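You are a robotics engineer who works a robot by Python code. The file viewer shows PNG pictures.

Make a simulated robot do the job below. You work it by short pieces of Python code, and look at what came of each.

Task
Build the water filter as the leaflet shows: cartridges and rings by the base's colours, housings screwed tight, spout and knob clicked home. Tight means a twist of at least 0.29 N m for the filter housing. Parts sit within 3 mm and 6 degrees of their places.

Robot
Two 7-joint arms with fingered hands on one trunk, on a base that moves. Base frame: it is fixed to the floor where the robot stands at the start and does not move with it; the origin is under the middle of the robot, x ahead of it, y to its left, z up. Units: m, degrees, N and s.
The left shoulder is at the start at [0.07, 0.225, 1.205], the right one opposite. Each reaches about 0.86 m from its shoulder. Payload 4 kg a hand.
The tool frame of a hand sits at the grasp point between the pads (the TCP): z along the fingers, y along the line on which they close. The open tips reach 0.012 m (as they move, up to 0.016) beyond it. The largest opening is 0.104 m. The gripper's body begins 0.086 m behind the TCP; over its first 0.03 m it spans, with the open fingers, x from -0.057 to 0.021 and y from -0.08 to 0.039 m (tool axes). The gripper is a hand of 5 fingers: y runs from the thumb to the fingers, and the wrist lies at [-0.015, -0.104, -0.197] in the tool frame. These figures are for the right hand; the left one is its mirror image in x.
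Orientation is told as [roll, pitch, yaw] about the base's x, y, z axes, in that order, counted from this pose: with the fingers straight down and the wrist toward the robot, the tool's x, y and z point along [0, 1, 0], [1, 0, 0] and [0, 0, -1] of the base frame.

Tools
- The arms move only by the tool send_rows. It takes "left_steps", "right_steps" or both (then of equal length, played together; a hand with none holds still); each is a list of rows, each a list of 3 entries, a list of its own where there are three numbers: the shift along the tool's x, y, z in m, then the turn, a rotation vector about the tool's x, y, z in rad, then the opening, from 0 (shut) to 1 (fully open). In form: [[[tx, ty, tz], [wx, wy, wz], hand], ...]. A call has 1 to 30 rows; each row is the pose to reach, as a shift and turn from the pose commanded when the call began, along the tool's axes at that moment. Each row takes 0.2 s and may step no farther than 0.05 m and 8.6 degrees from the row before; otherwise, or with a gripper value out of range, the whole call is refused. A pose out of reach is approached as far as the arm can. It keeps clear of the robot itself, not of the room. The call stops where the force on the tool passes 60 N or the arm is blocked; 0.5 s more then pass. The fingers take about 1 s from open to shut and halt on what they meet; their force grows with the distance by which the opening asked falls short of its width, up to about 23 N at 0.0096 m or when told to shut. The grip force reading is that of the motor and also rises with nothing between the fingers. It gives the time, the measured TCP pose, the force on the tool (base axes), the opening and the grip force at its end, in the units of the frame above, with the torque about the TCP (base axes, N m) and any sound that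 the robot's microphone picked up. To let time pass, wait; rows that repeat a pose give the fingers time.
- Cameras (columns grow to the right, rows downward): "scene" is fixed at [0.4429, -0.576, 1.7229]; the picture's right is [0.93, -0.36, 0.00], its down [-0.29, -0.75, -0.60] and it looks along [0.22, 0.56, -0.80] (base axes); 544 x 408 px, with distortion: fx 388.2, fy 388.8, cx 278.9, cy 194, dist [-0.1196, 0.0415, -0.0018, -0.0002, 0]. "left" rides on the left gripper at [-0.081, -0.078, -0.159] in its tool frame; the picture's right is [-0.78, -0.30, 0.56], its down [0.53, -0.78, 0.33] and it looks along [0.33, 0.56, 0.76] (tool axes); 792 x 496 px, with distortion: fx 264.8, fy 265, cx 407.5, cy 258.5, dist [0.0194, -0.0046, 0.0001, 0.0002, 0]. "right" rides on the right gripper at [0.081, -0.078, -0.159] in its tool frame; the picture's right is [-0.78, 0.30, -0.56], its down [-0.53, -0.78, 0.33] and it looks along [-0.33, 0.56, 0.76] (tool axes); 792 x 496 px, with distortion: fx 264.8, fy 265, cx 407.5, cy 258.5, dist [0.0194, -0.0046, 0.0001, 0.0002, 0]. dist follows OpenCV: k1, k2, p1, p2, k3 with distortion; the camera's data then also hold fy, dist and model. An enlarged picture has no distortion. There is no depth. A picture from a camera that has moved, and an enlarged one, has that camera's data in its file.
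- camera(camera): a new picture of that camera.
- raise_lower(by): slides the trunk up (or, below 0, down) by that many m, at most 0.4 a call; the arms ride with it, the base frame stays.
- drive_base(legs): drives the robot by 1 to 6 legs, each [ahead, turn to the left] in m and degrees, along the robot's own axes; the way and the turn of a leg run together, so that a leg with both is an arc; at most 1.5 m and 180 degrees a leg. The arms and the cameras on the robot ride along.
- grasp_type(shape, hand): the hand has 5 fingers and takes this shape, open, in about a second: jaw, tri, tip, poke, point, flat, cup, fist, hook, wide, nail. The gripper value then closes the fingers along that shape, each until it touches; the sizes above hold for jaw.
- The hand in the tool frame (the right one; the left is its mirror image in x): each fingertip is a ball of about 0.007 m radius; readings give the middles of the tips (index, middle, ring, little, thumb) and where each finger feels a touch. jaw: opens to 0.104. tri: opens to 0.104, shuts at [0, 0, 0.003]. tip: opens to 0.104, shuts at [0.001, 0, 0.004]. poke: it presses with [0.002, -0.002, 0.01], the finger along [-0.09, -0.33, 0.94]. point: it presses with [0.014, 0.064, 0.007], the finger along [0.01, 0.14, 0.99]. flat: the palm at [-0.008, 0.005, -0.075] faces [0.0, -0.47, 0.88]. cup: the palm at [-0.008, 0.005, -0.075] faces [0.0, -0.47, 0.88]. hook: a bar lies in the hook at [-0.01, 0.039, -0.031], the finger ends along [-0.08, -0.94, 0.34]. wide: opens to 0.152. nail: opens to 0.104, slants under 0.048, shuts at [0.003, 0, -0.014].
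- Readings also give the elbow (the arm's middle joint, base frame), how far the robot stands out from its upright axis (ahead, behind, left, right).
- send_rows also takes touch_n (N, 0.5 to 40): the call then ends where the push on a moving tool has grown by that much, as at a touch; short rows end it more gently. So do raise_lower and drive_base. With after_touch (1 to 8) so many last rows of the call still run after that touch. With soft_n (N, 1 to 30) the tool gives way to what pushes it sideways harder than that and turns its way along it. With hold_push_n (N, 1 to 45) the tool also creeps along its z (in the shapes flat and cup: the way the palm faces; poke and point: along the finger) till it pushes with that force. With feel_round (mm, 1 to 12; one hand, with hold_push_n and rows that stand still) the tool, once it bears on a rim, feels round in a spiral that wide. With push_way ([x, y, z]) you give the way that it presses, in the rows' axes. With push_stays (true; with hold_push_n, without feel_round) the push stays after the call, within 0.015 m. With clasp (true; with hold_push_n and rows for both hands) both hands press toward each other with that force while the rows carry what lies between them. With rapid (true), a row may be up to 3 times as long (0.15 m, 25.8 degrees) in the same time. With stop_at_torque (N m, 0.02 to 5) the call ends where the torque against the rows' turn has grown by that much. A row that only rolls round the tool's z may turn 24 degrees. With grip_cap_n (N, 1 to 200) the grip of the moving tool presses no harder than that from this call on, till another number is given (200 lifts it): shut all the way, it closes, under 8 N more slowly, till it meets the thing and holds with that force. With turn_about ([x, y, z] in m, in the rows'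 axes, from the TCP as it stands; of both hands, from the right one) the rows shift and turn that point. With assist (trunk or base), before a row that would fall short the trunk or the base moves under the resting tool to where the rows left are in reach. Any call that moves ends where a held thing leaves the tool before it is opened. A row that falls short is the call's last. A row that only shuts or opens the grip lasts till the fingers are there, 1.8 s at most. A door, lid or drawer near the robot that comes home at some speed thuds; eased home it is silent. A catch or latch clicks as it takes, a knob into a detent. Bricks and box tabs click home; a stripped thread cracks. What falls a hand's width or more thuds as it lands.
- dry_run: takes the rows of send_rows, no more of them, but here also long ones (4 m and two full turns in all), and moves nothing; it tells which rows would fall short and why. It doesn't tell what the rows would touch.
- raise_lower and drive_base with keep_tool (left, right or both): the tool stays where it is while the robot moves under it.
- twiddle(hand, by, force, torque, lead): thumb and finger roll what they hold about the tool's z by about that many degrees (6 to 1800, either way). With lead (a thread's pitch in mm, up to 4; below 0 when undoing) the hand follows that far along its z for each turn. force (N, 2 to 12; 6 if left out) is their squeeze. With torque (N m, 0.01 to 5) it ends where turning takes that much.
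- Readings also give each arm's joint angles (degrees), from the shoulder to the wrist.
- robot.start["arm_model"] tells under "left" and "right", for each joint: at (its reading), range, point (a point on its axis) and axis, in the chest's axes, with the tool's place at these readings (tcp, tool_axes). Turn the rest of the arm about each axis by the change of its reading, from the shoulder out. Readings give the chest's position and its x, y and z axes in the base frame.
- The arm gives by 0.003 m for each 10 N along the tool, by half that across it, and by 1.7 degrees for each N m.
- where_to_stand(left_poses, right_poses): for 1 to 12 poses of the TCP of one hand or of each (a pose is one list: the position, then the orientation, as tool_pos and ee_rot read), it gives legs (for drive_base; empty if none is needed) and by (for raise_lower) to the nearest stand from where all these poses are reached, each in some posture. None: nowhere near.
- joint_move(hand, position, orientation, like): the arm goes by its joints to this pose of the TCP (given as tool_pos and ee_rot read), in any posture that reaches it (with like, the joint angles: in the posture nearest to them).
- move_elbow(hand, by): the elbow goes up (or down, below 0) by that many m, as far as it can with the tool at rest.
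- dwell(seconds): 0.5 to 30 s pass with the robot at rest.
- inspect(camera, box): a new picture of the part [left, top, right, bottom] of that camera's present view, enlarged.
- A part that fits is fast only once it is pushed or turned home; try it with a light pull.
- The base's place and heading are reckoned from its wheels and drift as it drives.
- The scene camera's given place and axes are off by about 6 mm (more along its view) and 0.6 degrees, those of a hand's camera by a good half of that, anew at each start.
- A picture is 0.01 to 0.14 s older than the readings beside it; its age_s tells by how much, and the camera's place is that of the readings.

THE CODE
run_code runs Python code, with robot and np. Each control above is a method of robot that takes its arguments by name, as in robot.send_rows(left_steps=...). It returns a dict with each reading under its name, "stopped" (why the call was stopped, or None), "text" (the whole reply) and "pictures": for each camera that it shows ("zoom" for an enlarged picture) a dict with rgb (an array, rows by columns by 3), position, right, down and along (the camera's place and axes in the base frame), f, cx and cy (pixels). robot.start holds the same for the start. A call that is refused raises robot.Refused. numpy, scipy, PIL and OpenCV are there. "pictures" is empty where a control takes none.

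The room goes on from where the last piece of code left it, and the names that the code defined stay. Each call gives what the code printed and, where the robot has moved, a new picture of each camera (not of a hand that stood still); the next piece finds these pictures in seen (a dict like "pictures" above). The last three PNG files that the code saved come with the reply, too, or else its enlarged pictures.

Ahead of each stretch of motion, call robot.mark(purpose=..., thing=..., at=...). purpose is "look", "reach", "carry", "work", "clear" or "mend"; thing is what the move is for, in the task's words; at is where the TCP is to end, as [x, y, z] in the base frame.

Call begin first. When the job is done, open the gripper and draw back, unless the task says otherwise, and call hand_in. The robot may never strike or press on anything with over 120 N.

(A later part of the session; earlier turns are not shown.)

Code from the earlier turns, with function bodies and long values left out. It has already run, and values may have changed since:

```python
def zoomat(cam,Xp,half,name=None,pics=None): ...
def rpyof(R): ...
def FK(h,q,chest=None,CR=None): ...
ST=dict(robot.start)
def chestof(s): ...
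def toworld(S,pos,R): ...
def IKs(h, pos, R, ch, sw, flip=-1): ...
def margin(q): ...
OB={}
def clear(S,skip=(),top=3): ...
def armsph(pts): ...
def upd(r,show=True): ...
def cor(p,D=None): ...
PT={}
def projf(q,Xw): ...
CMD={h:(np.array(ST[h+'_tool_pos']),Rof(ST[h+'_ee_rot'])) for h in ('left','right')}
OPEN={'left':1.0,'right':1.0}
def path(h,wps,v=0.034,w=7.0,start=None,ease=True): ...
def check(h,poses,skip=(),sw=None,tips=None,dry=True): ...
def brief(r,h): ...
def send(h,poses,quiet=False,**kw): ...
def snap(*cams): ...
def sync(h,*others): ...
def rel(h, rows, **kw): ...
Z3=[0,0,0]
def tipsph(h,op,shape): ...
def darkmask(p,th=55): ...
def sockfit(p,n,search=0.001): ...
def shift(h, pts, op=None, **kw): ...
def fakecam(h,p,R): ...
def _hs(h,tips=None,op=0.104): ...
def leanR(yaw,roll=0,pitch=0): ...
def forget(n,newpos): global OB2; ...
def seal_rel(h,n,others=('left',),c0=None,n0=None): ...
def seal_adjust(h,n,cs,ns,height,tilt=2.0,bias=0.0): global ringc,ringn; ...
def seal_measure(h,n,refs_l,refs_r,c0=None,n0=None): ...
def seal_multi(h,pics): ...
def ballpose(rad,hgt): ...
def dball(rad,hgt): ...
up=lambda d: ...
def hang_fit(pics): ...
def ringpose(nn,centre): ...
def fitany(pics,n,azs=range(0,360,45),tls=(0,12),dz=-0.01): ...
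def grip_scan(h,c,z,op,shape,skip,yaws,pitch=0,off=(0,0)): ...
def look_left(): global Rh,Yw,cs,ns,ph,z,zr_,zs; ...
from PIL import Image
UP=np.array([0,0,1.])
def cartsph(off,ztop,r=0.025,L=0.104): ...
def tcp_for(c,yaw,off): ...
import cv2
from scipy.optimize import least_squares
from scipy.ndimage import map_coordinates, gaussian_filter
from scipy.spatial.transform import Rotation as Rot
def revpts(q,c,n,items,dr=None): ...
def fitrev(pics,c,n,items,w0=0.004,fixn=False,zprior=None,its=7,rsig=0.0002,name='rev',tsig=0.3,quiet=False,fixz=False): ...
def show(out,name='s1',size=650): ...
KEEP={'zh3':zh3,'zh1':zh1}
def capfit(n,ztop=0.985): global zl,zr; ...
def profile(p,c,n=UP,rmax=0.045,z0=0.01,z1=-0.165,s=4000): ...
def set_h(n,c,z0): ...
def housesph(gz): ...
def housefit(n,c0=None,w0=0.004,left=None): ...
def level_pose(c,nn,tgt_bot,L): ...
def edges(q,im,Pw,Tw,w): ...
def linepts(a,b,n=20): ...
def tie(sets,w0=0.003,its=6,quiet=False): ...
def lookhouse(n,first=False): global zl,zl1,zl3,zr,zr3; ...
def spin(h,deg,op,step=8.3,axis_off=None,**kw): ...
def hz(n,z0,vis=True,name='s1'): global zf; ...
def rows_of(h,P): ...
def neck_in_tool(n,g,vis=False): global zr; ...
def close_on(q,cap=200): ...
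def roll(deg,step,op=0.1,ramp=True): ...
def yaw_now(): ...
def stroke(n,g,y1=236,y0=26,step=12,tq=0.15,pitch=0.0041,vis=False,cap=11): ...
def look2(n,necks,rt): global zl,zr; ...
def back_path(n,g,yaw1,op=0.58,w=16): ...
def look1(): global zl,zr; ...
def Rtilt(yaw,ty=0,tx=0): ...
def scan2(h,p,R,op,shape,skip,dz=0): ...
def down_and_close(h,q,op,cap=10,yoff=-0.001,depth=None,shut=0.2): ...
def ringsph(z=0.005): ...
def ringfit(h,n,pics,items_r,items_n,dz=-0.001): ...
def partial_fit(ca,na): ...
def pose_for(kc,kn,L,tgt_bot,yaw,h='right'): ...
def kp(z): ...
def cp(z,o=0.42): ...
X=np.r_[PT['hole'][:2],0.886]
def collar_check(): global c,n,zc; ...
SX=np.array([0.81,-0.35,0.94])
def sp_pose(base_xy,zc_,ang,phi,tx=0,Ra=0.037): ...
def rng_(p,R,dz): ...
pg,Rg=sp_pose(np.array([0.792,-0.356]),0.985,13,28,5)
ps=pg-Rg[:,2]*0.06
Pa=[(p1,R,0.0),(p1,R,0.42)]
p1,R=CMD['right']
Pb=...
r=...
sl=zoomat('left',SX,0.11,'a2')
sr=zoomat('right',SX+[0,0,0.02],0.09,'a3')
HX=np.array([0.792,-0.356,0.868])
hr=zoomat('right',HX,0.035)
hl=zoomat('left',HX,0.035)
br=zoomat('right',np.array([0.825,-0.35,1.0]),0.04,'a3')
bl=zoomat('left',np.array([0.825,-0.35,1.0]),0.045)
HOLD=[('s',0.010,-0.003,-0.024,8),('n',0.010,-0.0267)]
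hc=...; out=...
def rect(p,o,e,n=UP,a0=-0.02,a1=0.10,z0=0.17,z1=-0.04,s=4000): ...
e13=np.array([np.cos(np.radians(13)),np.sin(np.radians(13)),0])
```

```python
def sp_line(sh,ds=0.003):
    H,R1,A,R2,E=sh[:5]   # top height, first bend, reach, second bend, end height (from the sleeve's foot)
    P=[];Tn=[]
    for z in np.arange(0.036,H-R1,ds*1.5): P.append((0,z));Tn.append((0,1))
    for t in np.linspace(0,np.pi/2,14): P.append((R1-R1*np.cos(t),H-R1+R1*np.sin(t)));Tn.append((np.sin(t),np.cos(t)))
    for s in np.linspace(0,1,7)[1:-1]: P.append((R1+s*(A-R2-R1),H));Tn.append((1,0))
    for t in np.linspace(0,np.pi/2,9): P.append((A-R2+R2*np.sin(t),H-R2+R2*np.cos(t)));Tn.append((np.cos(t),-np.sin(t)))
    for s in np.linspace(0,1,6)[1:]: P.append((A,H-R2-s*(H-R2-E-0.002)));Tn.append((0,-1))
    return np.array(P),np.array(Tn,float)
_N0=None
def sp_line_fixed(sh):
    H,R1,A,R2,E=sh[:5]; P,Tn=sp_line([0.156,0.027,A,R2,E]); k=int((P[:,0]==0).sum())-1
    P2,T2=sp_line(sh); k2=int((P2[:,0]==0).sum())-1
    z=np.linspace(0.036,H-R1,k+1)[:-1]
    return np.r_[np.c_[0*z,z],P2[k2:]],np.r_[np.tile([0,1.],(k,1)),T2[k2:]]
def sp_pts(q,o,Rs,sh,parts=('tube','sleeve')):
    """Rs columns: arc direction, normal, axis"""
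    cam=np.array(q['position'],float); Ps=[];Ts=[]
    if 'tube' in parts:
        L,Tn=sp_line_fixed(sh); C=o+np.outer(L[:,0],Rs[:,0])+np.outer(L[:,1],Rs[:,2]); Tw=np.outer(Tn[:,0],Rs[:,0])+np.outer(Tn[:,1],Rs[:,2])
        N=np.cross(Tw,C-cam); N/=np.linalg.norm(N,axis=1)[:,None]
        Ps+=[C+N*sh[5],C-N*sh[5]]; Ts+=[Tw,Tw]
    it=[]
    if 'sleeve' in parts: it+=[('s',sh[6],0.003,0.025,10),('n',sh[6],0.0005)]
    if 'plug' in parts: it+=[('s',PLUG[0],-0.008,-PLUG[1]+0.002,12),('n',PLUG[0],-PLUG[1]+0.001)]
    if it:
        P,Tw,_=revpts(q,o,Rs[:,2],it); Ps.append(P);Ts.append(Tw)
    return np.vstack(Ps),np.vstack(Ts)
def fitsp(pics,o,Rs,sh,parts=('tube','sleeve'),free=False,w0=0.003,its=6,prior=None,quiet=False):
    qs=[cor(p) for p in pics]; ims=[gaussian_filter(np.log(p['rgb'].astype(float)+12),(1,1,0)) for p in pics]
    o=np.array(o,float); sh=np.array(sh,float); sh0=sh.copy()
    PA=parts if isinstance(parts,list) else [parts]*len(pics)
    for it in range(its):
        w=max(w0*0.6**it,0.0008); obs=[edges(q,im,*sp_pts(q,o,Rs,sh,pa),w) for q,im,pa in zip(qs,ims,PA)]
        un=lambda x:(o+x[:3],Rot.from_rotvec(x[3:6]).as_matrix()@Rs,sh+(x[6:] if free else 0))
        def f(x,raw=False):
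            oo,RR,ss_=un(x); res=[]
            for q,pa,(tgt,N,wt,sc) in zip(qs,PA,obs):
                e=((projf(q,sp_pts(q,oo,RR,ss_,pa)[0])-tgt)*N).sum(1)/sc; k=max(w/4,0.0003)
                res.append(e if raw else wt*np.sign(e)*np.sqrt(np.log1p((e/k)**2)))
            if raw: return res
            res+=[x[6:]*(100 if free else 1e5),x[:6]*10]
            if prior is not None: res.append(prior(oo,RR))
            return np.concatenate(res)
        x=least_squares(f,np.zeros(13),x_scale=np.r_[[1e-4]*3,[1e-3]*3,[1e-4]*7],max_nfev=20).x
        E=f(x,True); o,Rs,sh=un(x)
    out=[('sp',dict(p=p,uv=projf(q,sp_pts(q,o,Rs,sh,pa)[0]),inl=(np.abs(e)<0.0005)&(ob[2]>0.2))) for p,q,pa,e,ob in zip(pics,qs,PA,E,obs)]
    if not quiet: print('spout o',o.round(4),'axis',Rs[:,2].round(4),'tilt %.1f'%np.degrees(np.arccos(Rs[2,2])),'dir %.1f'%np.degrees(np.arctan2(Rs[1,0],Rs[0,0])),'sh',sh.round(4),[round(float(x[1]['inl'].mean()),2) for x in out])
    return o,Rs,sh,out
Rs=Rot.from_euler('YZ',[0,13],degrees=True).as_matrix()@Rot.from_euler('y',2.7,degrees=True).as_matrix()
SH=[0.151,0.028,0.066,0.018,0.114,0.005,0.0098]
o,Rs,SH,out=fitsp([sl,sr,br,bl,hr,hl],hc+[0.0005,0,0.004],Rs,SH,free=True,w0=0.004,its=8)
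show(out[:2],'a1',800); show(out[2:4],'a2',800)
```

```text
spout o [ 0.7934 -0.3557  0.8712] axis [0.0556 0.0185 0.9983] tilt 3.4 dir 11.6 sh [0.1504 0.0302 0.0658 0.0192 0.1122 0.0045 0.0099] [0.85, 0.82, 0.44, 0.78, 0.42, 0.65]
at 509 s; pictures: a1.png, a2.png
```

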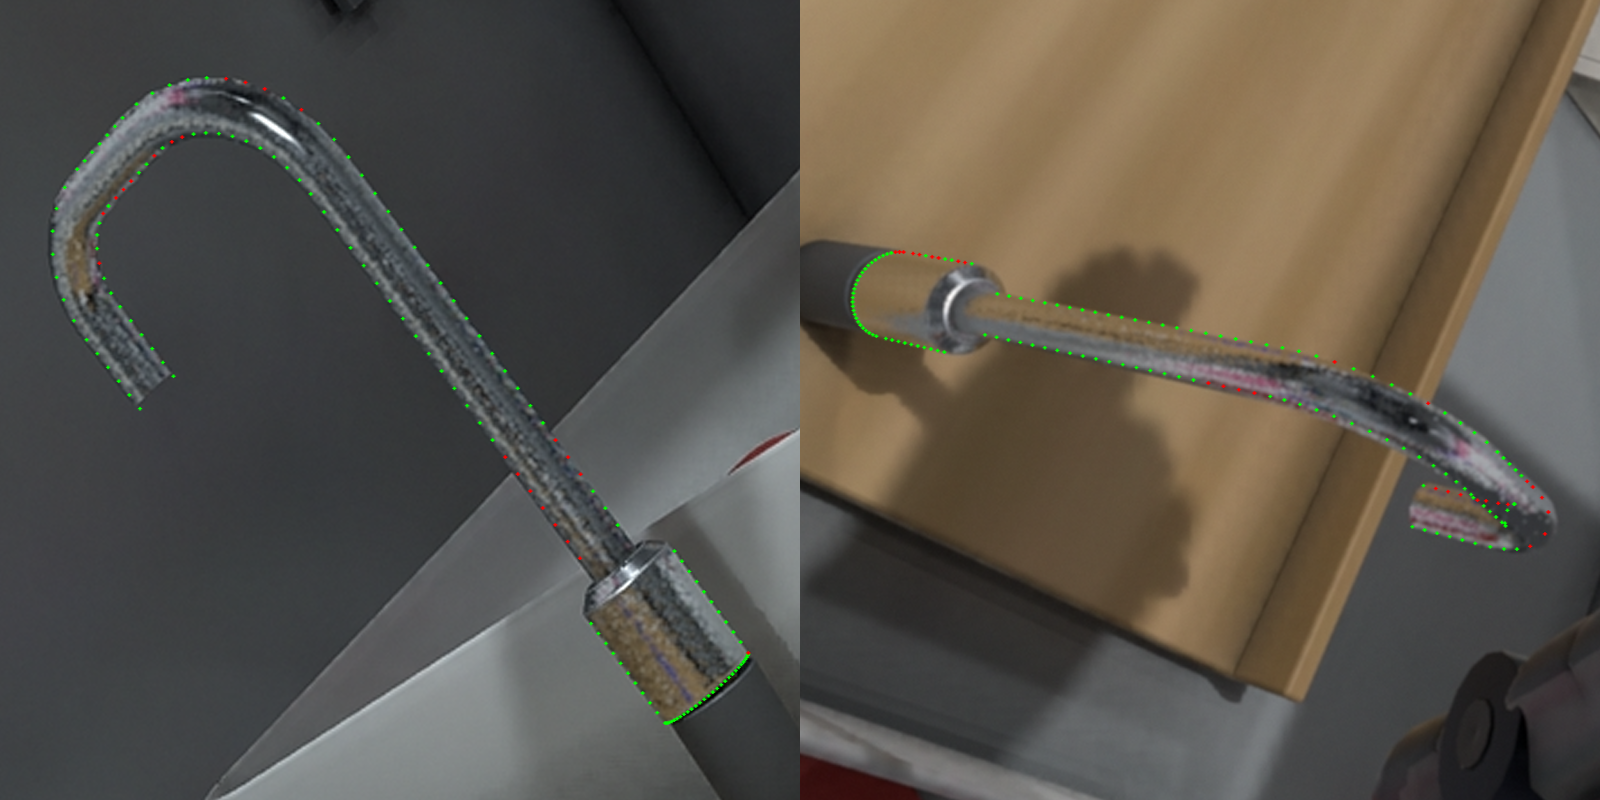

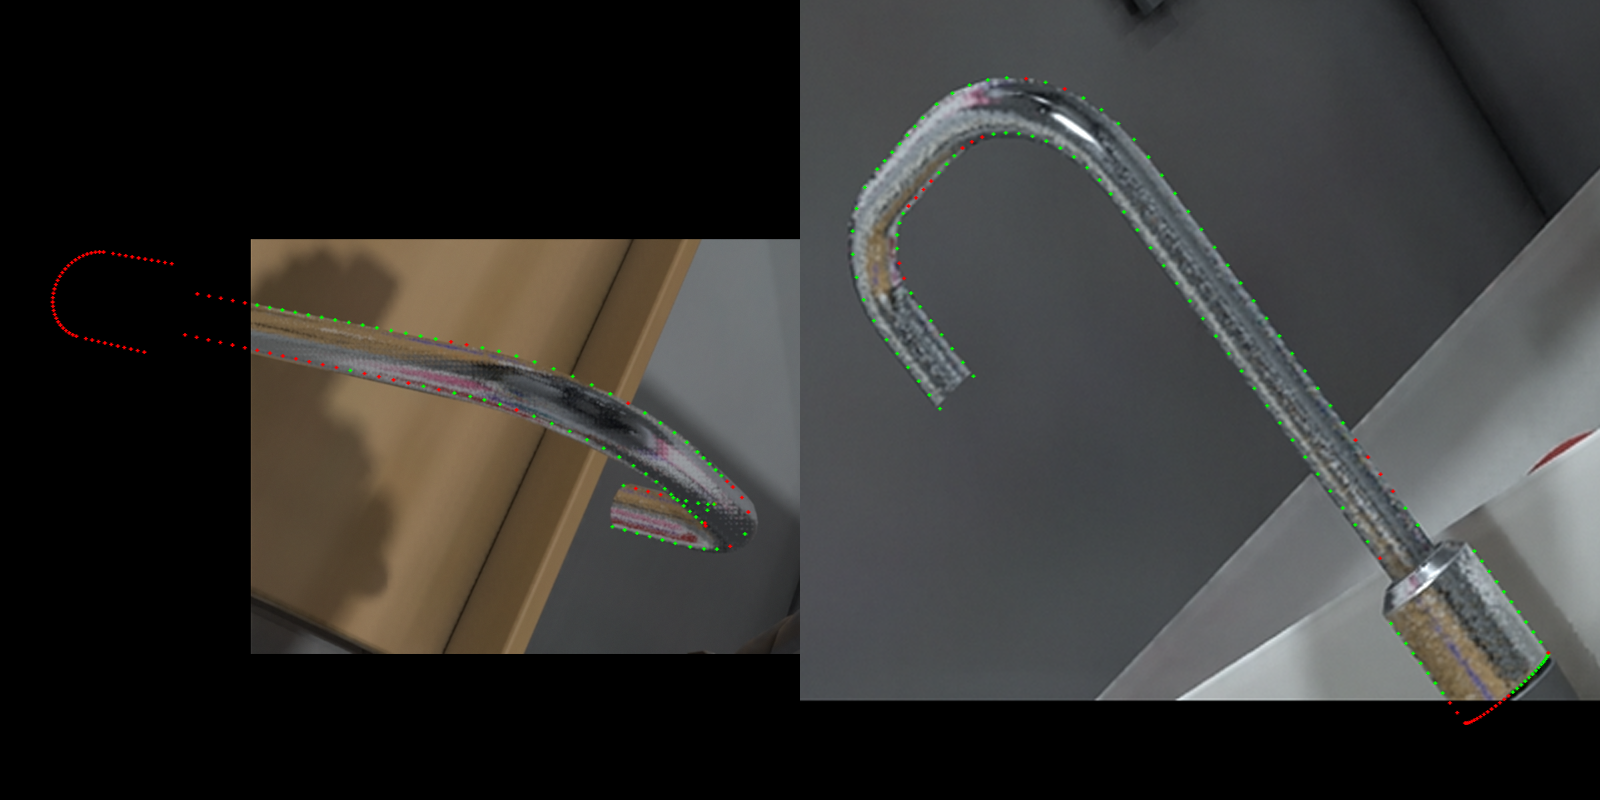

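```python
SH[5]=0.0047; PLUG=[0.006,0.026]
def sp_grip(o,Rs,phi=30,tx=5,depth=0.0018):
    f=np.radians(phi); H,R1=SH[:2]
    g=o+Rs[:,0]*(R1-R1*np.sin(f))+Rs[:,2]*(H-R1+R1*np.cos(f))
    R=Rs@Rtilt(90,-phi,tx); return g-R@np.array([0,-0.0003,depth]),R
def Rz(a): return Rot.from_euler('z',a,degrees=True).as_matrix()
L,_=sp_line_fixed(SH); OB['spout']=[('s',o+np.outer(L[:,0],Rs[:,0])+np.outer(L[:,1],Rs[:,2]),0.005),('c',o,0.0105,0.8413,0.902)]
pg,Rg=sp_grip(o,Rs); print(pg,rpyof(Rg))
P=path('right',[(pg-Rg[:,2]*0.02,Rg,0.4),(pg,Rg,0.32)])
check('right',P,skip=('table',))
pp,Rp=sp_grip(np.r_[PT['hole'][:2],0.890+0.035],Rz(-77)); print(pp,rpyof(Rp))
for z in (0,-0.04): print([ (sw,IKs('right',pp+[0,0,z],Rp,chestof(ST),-sw).round(0).tolist()) for sw in (70,90)])
route=[(pg,Rg,0.5),(pg+[0,0,0.045],Rg,0.5),((pg+pp)/2+[0,0,0.04],Rtilt(58,-28,5),0.5),(pp,Rp,0.5),(pp-[0,0,0.04],Rp,0.5)]
print(robot.dry_run(right_steps=rows_of('right',route))['text'])
```

```text
[ 0.8155 -0.3496  1.018 ] [-26.7662   4.8586  99.4151]
5 rows; clearance: [('hand', 'spout', 0.0107, 4, 39), ('hand', 'shelf', 0.0511, 2, 5), ('arm', 'shelf', 0.064, 4, 14), ('hand', 'bin', 0.1079, 4, 32), ('arm', 'spout', 0.1772, 4, 14), ('arm', 'bin', 0.2561, 4, 14)]
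end q [  56.   72.  -65.   67.  123.  -62. -117.]
dry: every row is in reach
right fingertips at the last pose, as now bent (base frame): [[0.801, -0.293, 1.009], [0.816, -0.29, 1.016], [0.815, -0.352, 1.082], [0.822, -0.35, 1.093], [0.828, -0.407, 1.024]]
[ 0.6328 -0.1248  1.0729] [-30.0947   4.3288  10.4952]
[(70, [54.0, 46.0, -66.0, 134.0, 27.0, -120.0, 55.0]), (90, [81.0, 49.0, -95.0, 134.0, 41.0, -109.0, 72.0])]
[(70, [49.0, 47.0, -69.0, 132.0, 21.0, -115.0, 56.0]), (90, [75.0, 49.0, -98.0, 132.0, 34.0, -106.0, 73.0])]
every row is in reach
right fingertips at the last pose, as now bent (base frame): [[0.69, -0.108, 1.024], [0.693, -0.123, 1.032], [0.631, -0.119, 1.097], [0.632, -0.125, 1.108], [0.576, -0.137, 1.038]]
at 511 s; pictures: scene
```

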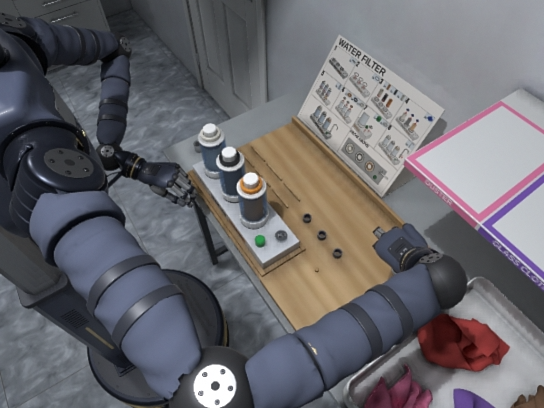

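```python
for phi in (24,27,30):
  for tx in (-5,0,5):
    pg,Rg=sp_grip(o,Rs,phi,tx); pp,Rp=sp_grip(np.r_[PT['hole'][:2],0.890+0.035],Rz(-77),phi,tx)
    sh_=min(clear(toworld(tipsph('right',0.035,'tri'),pg+[0,0,z],Rg),skip=('spout',),top=1)[0][0] for z in (0,0.02,0.045))
    s='phi %d tx %d shelf %.3f pick m %d'%(phi,tx,sh_,margin(IKs('right',pg+[0,0,0.04],Rg,chestof(ST),-80)))
    for dz in (0,0.08):
        ch=(chestof(ST)[0]+[0,0,dz],chestof(ST)[1])
        s+=' | dz %.2f '%dz+str([(IKs('right',pp,Rp,ch,-sw)[[3,5]]).round(0).tolist() for sw in (70,85,100)])
    print(s)
```

```text
phi 24 tx -5 shelf 0.016 pick m 31 | dz 0.00 [[141.0, -109.0], [141.0, -103.0], [141.0, -96.0]] | dz 0.08 [[135.0, -99.0], [135.0, -97.0], [135.0, -93.0]]
phi 24 tx 0 shelf 0.016 pick m 35 | dz 0.00 [[139.0, -112.0], [139.0, -104.0], [139.0, -96.0]] | dz 0.08 [[133.0, -102.0], [133.0, -98.0], [133.0, -93.0]]
phi 24 tx 5 shelf 0.016 pick m 38 | dz 0.00 [[135.0, -114.0], [135.0, -105.0], [135.0, -96.0]] | dz 0.08 [[130.0, -104.0], [130.0, -99.0], [130.0, -92.0]]
phi 27 tx -5 shelf 0.022 pick m 34 | dz 0.00 [[141.0, -112.0], [141.0, -107.0], [141.0, -100.0]] | dz 0.08 [[134.0, -102.0], [134.0, -100.0], [134.0, -97.0]]
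phi 27 tx 0 shelf 0.022 pick m 38 | dz 0.00 [[138.0, -114.0], [138.0, -108.0], [138.0, -99.0]] | dz 0.08 [[132.0, -105.0], [132.0, -101.0], [132.0, -96.0]]
phi 27 tx 5 shelf 0.022 pick m 41 | dz 0.00 [[135.0, -117.0], [135.0, -109.0], [135.0, -99.0]] | dz 0.08 [[129.0, -107.0], [129.0, -102.0], [129.0, -95.0]]
phi 30 tx -5 shelf 0.029 pick m 36 | dz 0.00 [[140.0, -115.0], [140.0, -110.0], [140.0, -103.0]] | dz 0.08 [[133.0, -105.0], [133.0, -103.0], [133.0, -100.0]]
phi 30 tx 0 shelf 0.029 pick m 41 | dz 0.00 [[137.0, -117.0], [137.0, -111.0], [137.0, -103.0]] | dz 0.08 [[131.0, -108.0], [131.0, -105.0], [131.0, -99.0]]
phi 30 tx 5 shelf 0.029 pick m 44 | dz 0.00 [[134.0, -120.0], [134.0, -112.0], [134.0, -102.0]] | dz 0.08 [[128.0, -110.0], [128.0, -105.0], [128.0, -99.0]]
at 511 s; pictures: none, as the robot has not moved
```

```python
pg,Rg=sp_grip(o,Rs,30,3)
P=path('right',[(pg-Rg[:,2]*0.02,Rg,0.4),(pg,Rg,0.30)])
r=send('right',P)
sync('right','left'); p,R=CMD['right']; print(ST['right_fingertips'])
def sp_shots(o,Rs):
    mid=o+Rs[:,2]*0.07+Rs[:,0]*0.02; top=o+Rs[:,2]*0.135+Rs[:,0]*0.03
    return zoomat('left',mid,0.10),zoomat('right',o+Rs[:,2]*0.085,0.075),zoomat('right',top-Rs[:,0]*0.015,0.035,'a3'),zoomat('left',top,0.045,'a2')
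pics=sp_shots(o,Rs)
o1,Rs1,_,out=fitsp(pics,o,Rs,SH,w0=0.003); show(out[:2],'a1',750)
def sp_in_tool(o,Rs,p,R):
    L,_=sp_line(SH,0.001); L=np.array([np.interp(np.linspace(0,len(L)-1,900),np.arange(len(L)),L[:,k]) for k in (0,1)]).T
    C=(o+np.outer(L[:,0],Rs[:,0])+np.outer(L[:,1],Rs[:,2])-p)@R; C=C[np.linalg.norm(C,axis=1)<0.025]
    return [C[np.abs(C[:,0]-x).argmin()].round(4) for x in (0.0087,0,-0.0087)]
print(sp_in_tool(o1,Rs1,p,R))
```

```text
t 514.2 | tool_pos [0.8181, -0.351, 1.0211] | ee_rot [-26.7, 3.2, 100.4] | force [-0.5, -0.1, 0.2] | wrist_torque [-0.01, 0.02, -0.01] | opening 0.0323 | gripper_force 0.1 | joint angles [54.0, 70.7, -60.1, 64.0, 122.7, -65.9, -118.3] | elbow [0.4534, -0.4557, 1.2597]
   > right joints allow a turn about the tool's z of: [90.0, -90.0]
   cmd [ 0.8155 -0.3497  1.018 ] [-26.7    3.07 100.32]
right at [ 0.8164 -0.3487  1.0208] [-26.79   3.2  100.52]
[[0.0083, 0.0229, 0.0041], [-0.0085, 0.023, 0.004], [-0.0252, -0.0065, -0.0556], [-0.036, -0.008, -0.0615], [0.0, -0.0236, 0.0028]]
spout o [ 0.7919 -0.3544  0.8717] axis [0.0586 0.0147 0.9982] tilt 3.5 dir 12.6 sh [0.1504 0.0302 0.0658 0.0192 0.1122 0.0047 0.0099] [0.68, 0.82, 0.46, 0.56]
[array([0.0087, 0.0001, 0.0035]), array([0.0001, 0.0002, 0.0031]), array([-0.0087,  0.0004,  0.0053])]
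at 514 s; pictures: scene, right, a3.png, a2.png, a1.png
```

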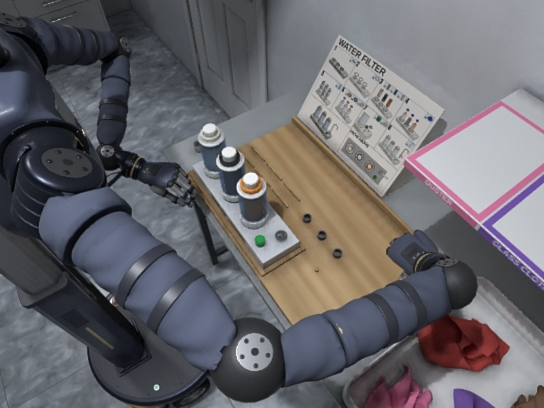

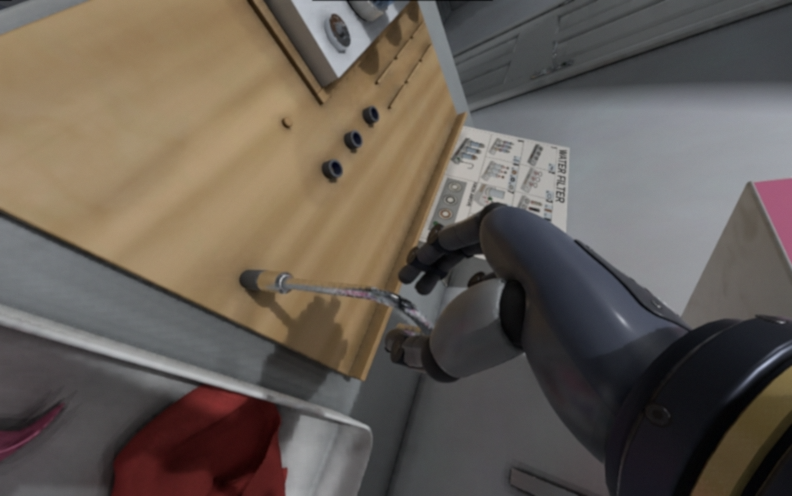

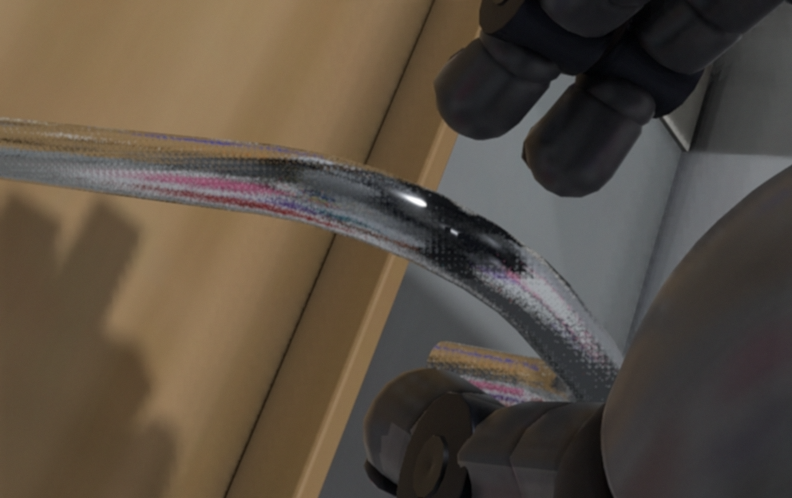

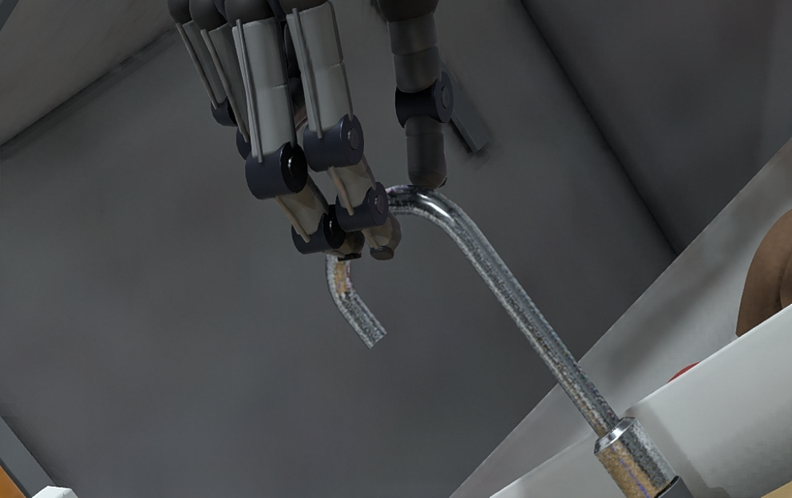

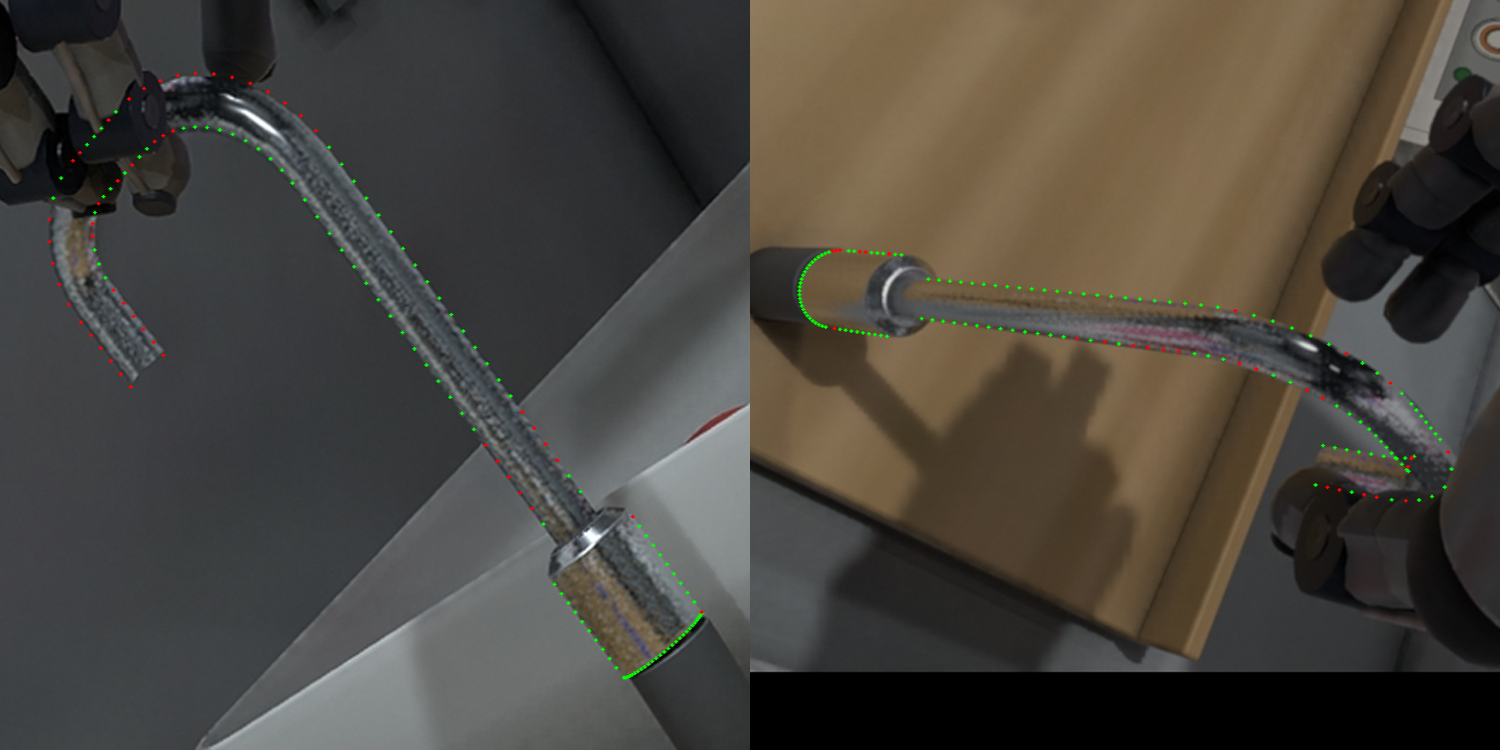

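```python
im=np.clip(pics[3]['rgb'].astype(float)*2.2,0,255).astype(np.uint8); q=cor(pics[3]); S_=4
big=cv2.resize(im[120:300,280:480],None,fx=S_,fy=S_,interpolation=cv2.INTER_CUBIC)
for i in (0,1,4):
    Xw=p+R@np.array(ST['right_fingertips'][i]); u,v=projf(q,Xw[None])[0]; rr=0.007*q['f']/((Xw-q['position'])@q['along'])
    cv2.circle(big,(int((u-280+.5)*S_),int((v-120+.5)*S_)),int(rr*S_),(255,0,0),1,cv2.LINE_AA)
for u,v in projf(q,sp_pts(q,o1,Rs1,SH)[0]): cv2.circle(big,(int((u-280+.5)*S_),int((v-120+.5)*S_)),2,(0,255,0),-1)
Image.fromarray(big).save('a1.png')
im=np.clip(pics[2]['rgb'].astype(float)*1.8,0,255).astype(np.uint8); q=cor(pics[2])
for i in (0,1,4):
    Xw=p+R@np.array(ST['right_fingertips'][i]); u,v=projf(q,Xw[None])[0]; rr=0.007*q['f']/((Xw-q['position'])@q['along'])
    cv2.circle(im,(int(u),int(v)),int(rr),(255,0,0),1,cv2.LINE_AA)
Image.fromarray(im).save('a2.png')
```

```text
at 514 s; pictures: a1.png, a2.png
```

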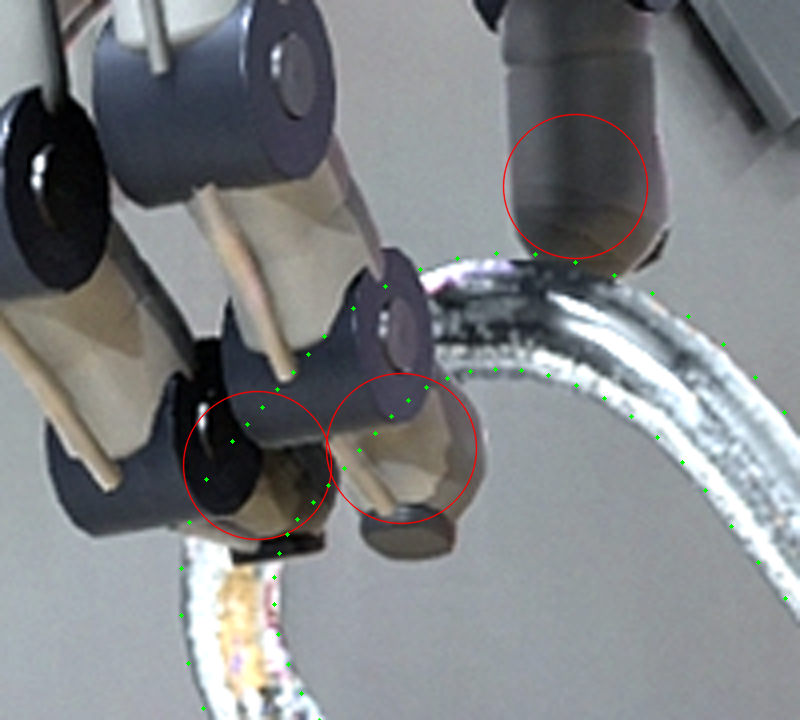

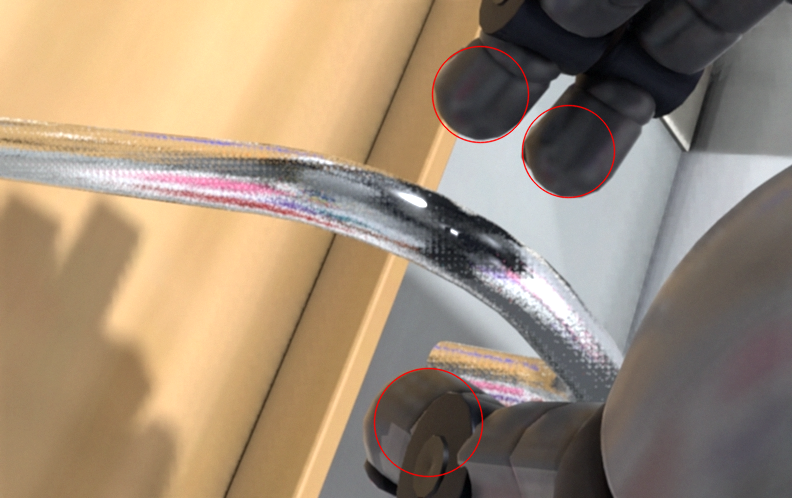

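```python
d=[0.0015,0.0004,0.001]
r=rel('right',[[d,Z3,0.2],[d,Z3,0.0]],grip_cap_n=15)
if ST['right_gripper_force']<9: r=rel('right',[[Z3,Z3,0.0]])
snap('left'); p,R=CMD['right']; print(ST['right_fingertips'])
pics=sp_shots(o1,Rs1)
o2,Rs2,_,out=fitsp(pics,o1,Rs1,SH,w0=0.004,its=7); show(out[:2],'a1',750)
print(sp_in_tool(o2,Rs2,p,R))
```

```text
t 516.1 | tool_pos [0.8165, -0.3512, 1.0194] | ee_rot [-26.8, 3.3, 100.4] | force [0.5, -0.2, 0.0] | wrist_torque [0.03, 0.0, -0.01] | opening 0.0047 | gripper_force 15.3 | joint angles [53.7, 70.8, -60.1, 64.2, 122.8, -65.7, -118.4] | elbow [0.453, -0.46, 1.2607]
   > right_touch: [[0.0084, 0.0031, 0.0024], [-0.009, 0.003, 0.0044], -, -, [-0.0007, -0.0065, 0.0017]]
   > right joints allow a turn about the tool's z of: [90.0, -90.0]
right at [ 0.8159 -0.3489  1.0189] [-26.82   3.2  100.43]
[[0.0093, 0.0063, 0.0043], [-0.0077, 0.0079, 0.0035], [-0.0249, -0.0063, -0.0598], [-0.036, -0.0078, -0.0648], [-0.0003, -0.0117, 0.0036]]
spout o [ 0.7921 -0.3549  0.8718] axis [0.059  0.0018 0.9983] tilt 3.4 dir 12.0 sh [0.1504 0.0302 0.0658 0.0192 0.1122 0.0047 0.0099] [0.77, 0.73, 0.35, 0.73]
[array([ 0.0086, -0.0023,  0.0022]), array([-0.    , -0.0024,  0.0014]), array([-0.0088, -0.0024,  0.0033])]
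at 516 s; pictures: scene, right, a3.png, a2.png, a1.png
```

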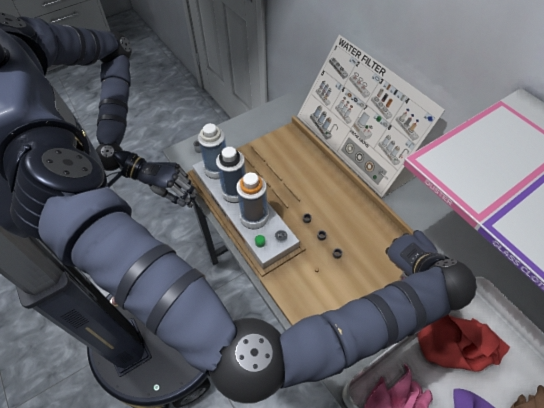

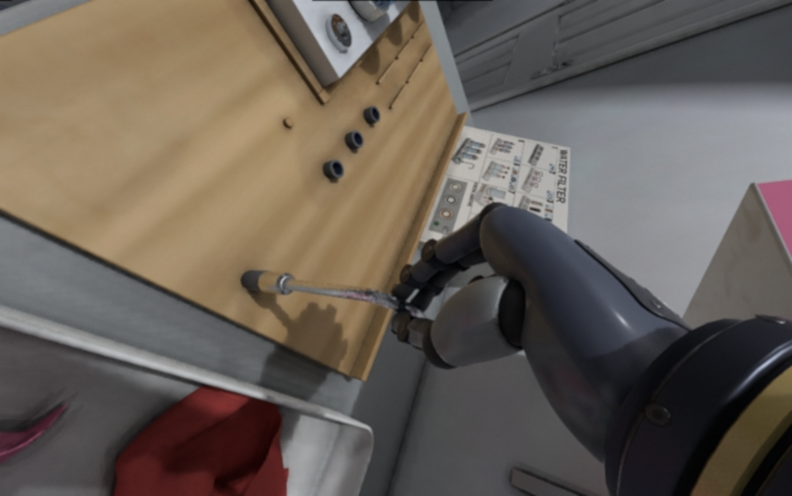

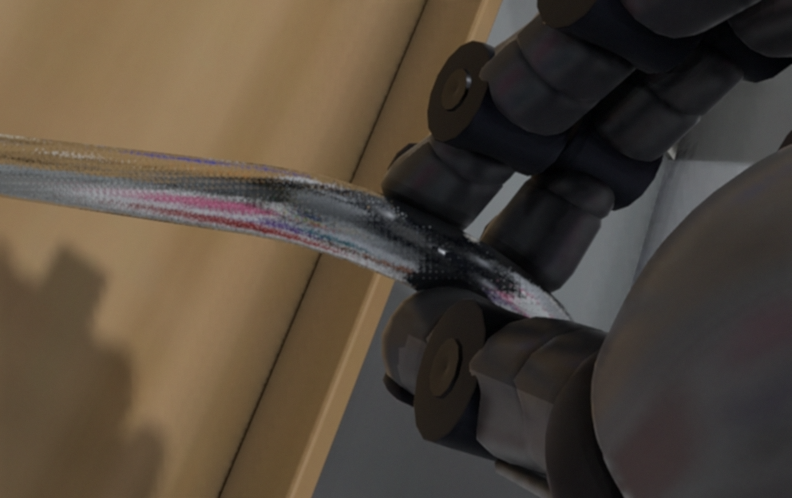

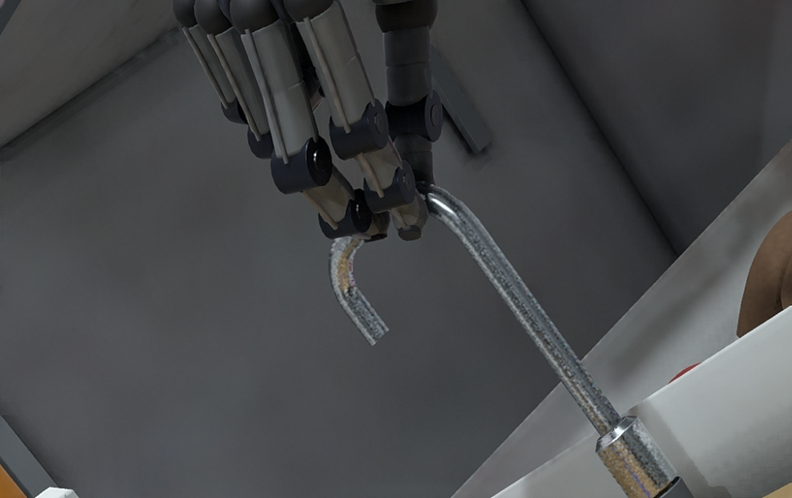

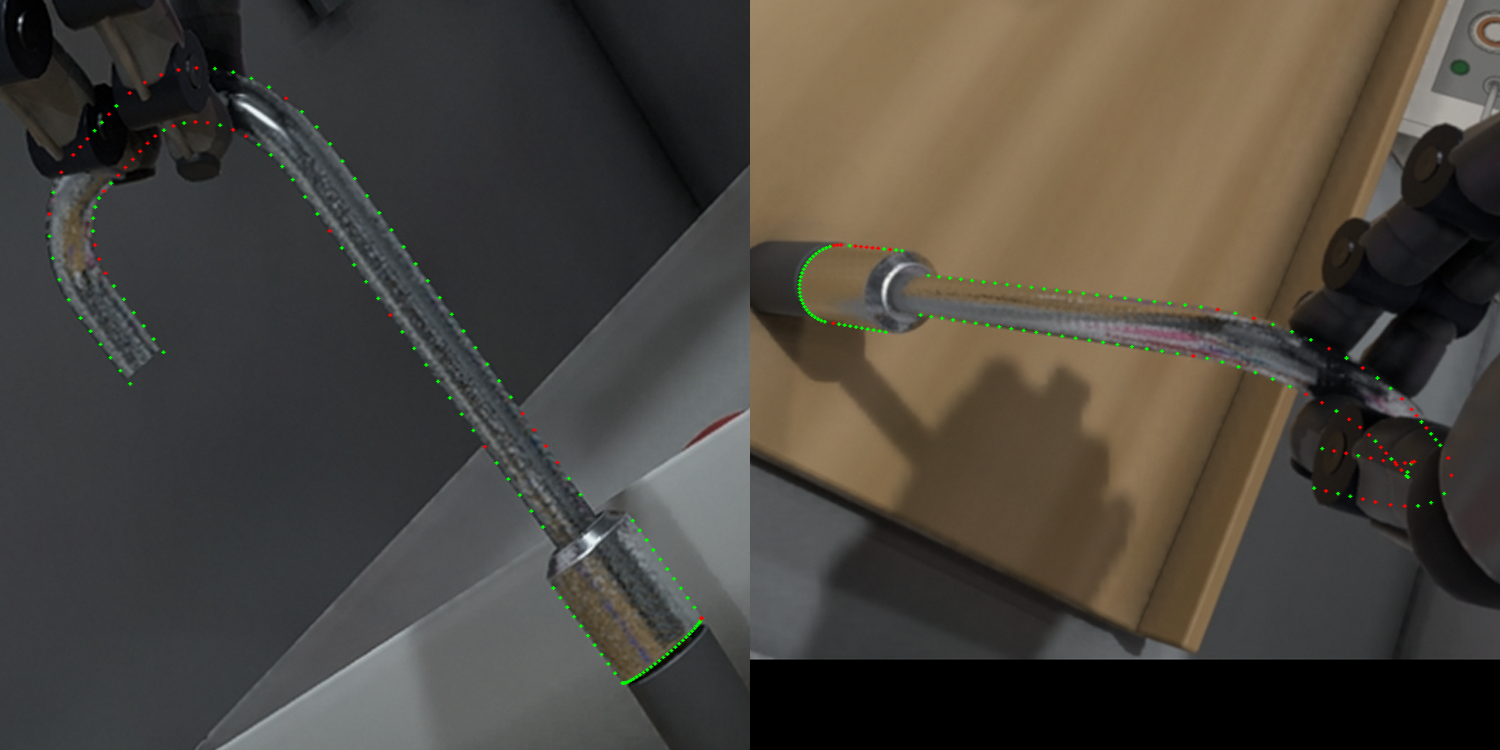

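```python
for dz in (0.02,0.04,0.06):
    S=np.r_[toworld(tipsph('right',0.01,'tri'),p,R),armsph(FK('right',ST['right_joint angles'],*chestof(ST))[2])]; S[:,2]+=dz
    print(dz,clear(S,skip=('spout',),top=2))
robot.mark(purpose='carry',thing='spout',at=[0.6328,-0.1248,1.04])
r=robot.raise_lower(by=0.06,touch_n=8); upd(r,False); print(r['stopped']); brief(r,'right')
sync('right','scene'); sync('left'); p0_=p.copy(); p,R=CMD['right']; print(ST['right_fingertips'],ST['chest position'])
o3=o2+(p-p0_)
pics=sp_shots(o3,Rs2)
o3,Rs3,_,out=fitsp(pics,o3,Rs2,SH,w0=0.005,its=8); show(out[:2],'a1',750)
print(sp_in_tool(o3,Rs3,p,R))
pl=zoomat('left',o3-Rs3[:,2]*0.01,0.03,'a2'); pr=zoomat('right',o3-Rs3[:,2]*0.01,0.03,'a3')
```

```text
0.02 [(0.0421, 'shelf', 4), (0.1305, 'bin', 32)]
0.04 [(0.0306, 'shelf', 5), (0.1492, 'bin', 32)]
0.06 [(0.0192, 'shelf', 6), (0.1681, 'bin', 32)]
None
t 520.3 | tool_pos [0.8178, -0.3509, 1.0789] | ee_rot [-26.8, 3.3, 100.4] | force [0.3, -0.2, -1.2] | wrist_torque [-0.01, 0.0, -0.01] | opening 0.0039 | gripper_force 14.5 | joint angles [54.6, 71.0, -61.3, 64.3, 123.3, -65.6, -118.4] | elbow [0.4549, -0.458, 1.3193]
   > right_touch: [[0.0094, 0.0039, 0.0034], [-0.008, 0.0031, 0.0034], -, -, [0.0011, -0.0073, 0.0032]]
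right at [ 0.8157 -0.3504  1.0784] [-26.76   3.15 100.45]
left at [0.4328 0.0585 0.9725] [  0.25 -33.09 -35.98]
[[0.0093, 0.0063, 0.0043], [-0.0077, 0.0079, 0.0035], [-0.0247, -0.0045, -0.0661], [-0.0371, -0.006, -0.0715], [0.0014, -0.012, 0.003]] [0.1612, 0.0182, 1.3846]
spout o [ 0.7934 -0.3559  0.932 ] axis [0.0557 0.0034 0.9984] tilt 3.2 dir 11.7 sh [0.1504 0.0302 0.0658 0.0192 0.1122 0.0047 0.0099] [0.77, 0.68, 0.35, 0.65]
[array([ 0.0086, -0.0018,  0.0024]), array([ 0.0001, -0.002 ,  0.0012]), array([-0.0088, -0.002 ,  0.0026])]
at 520 s; pictures: scene, right, left, a1.png, a2.png, a3.png
```

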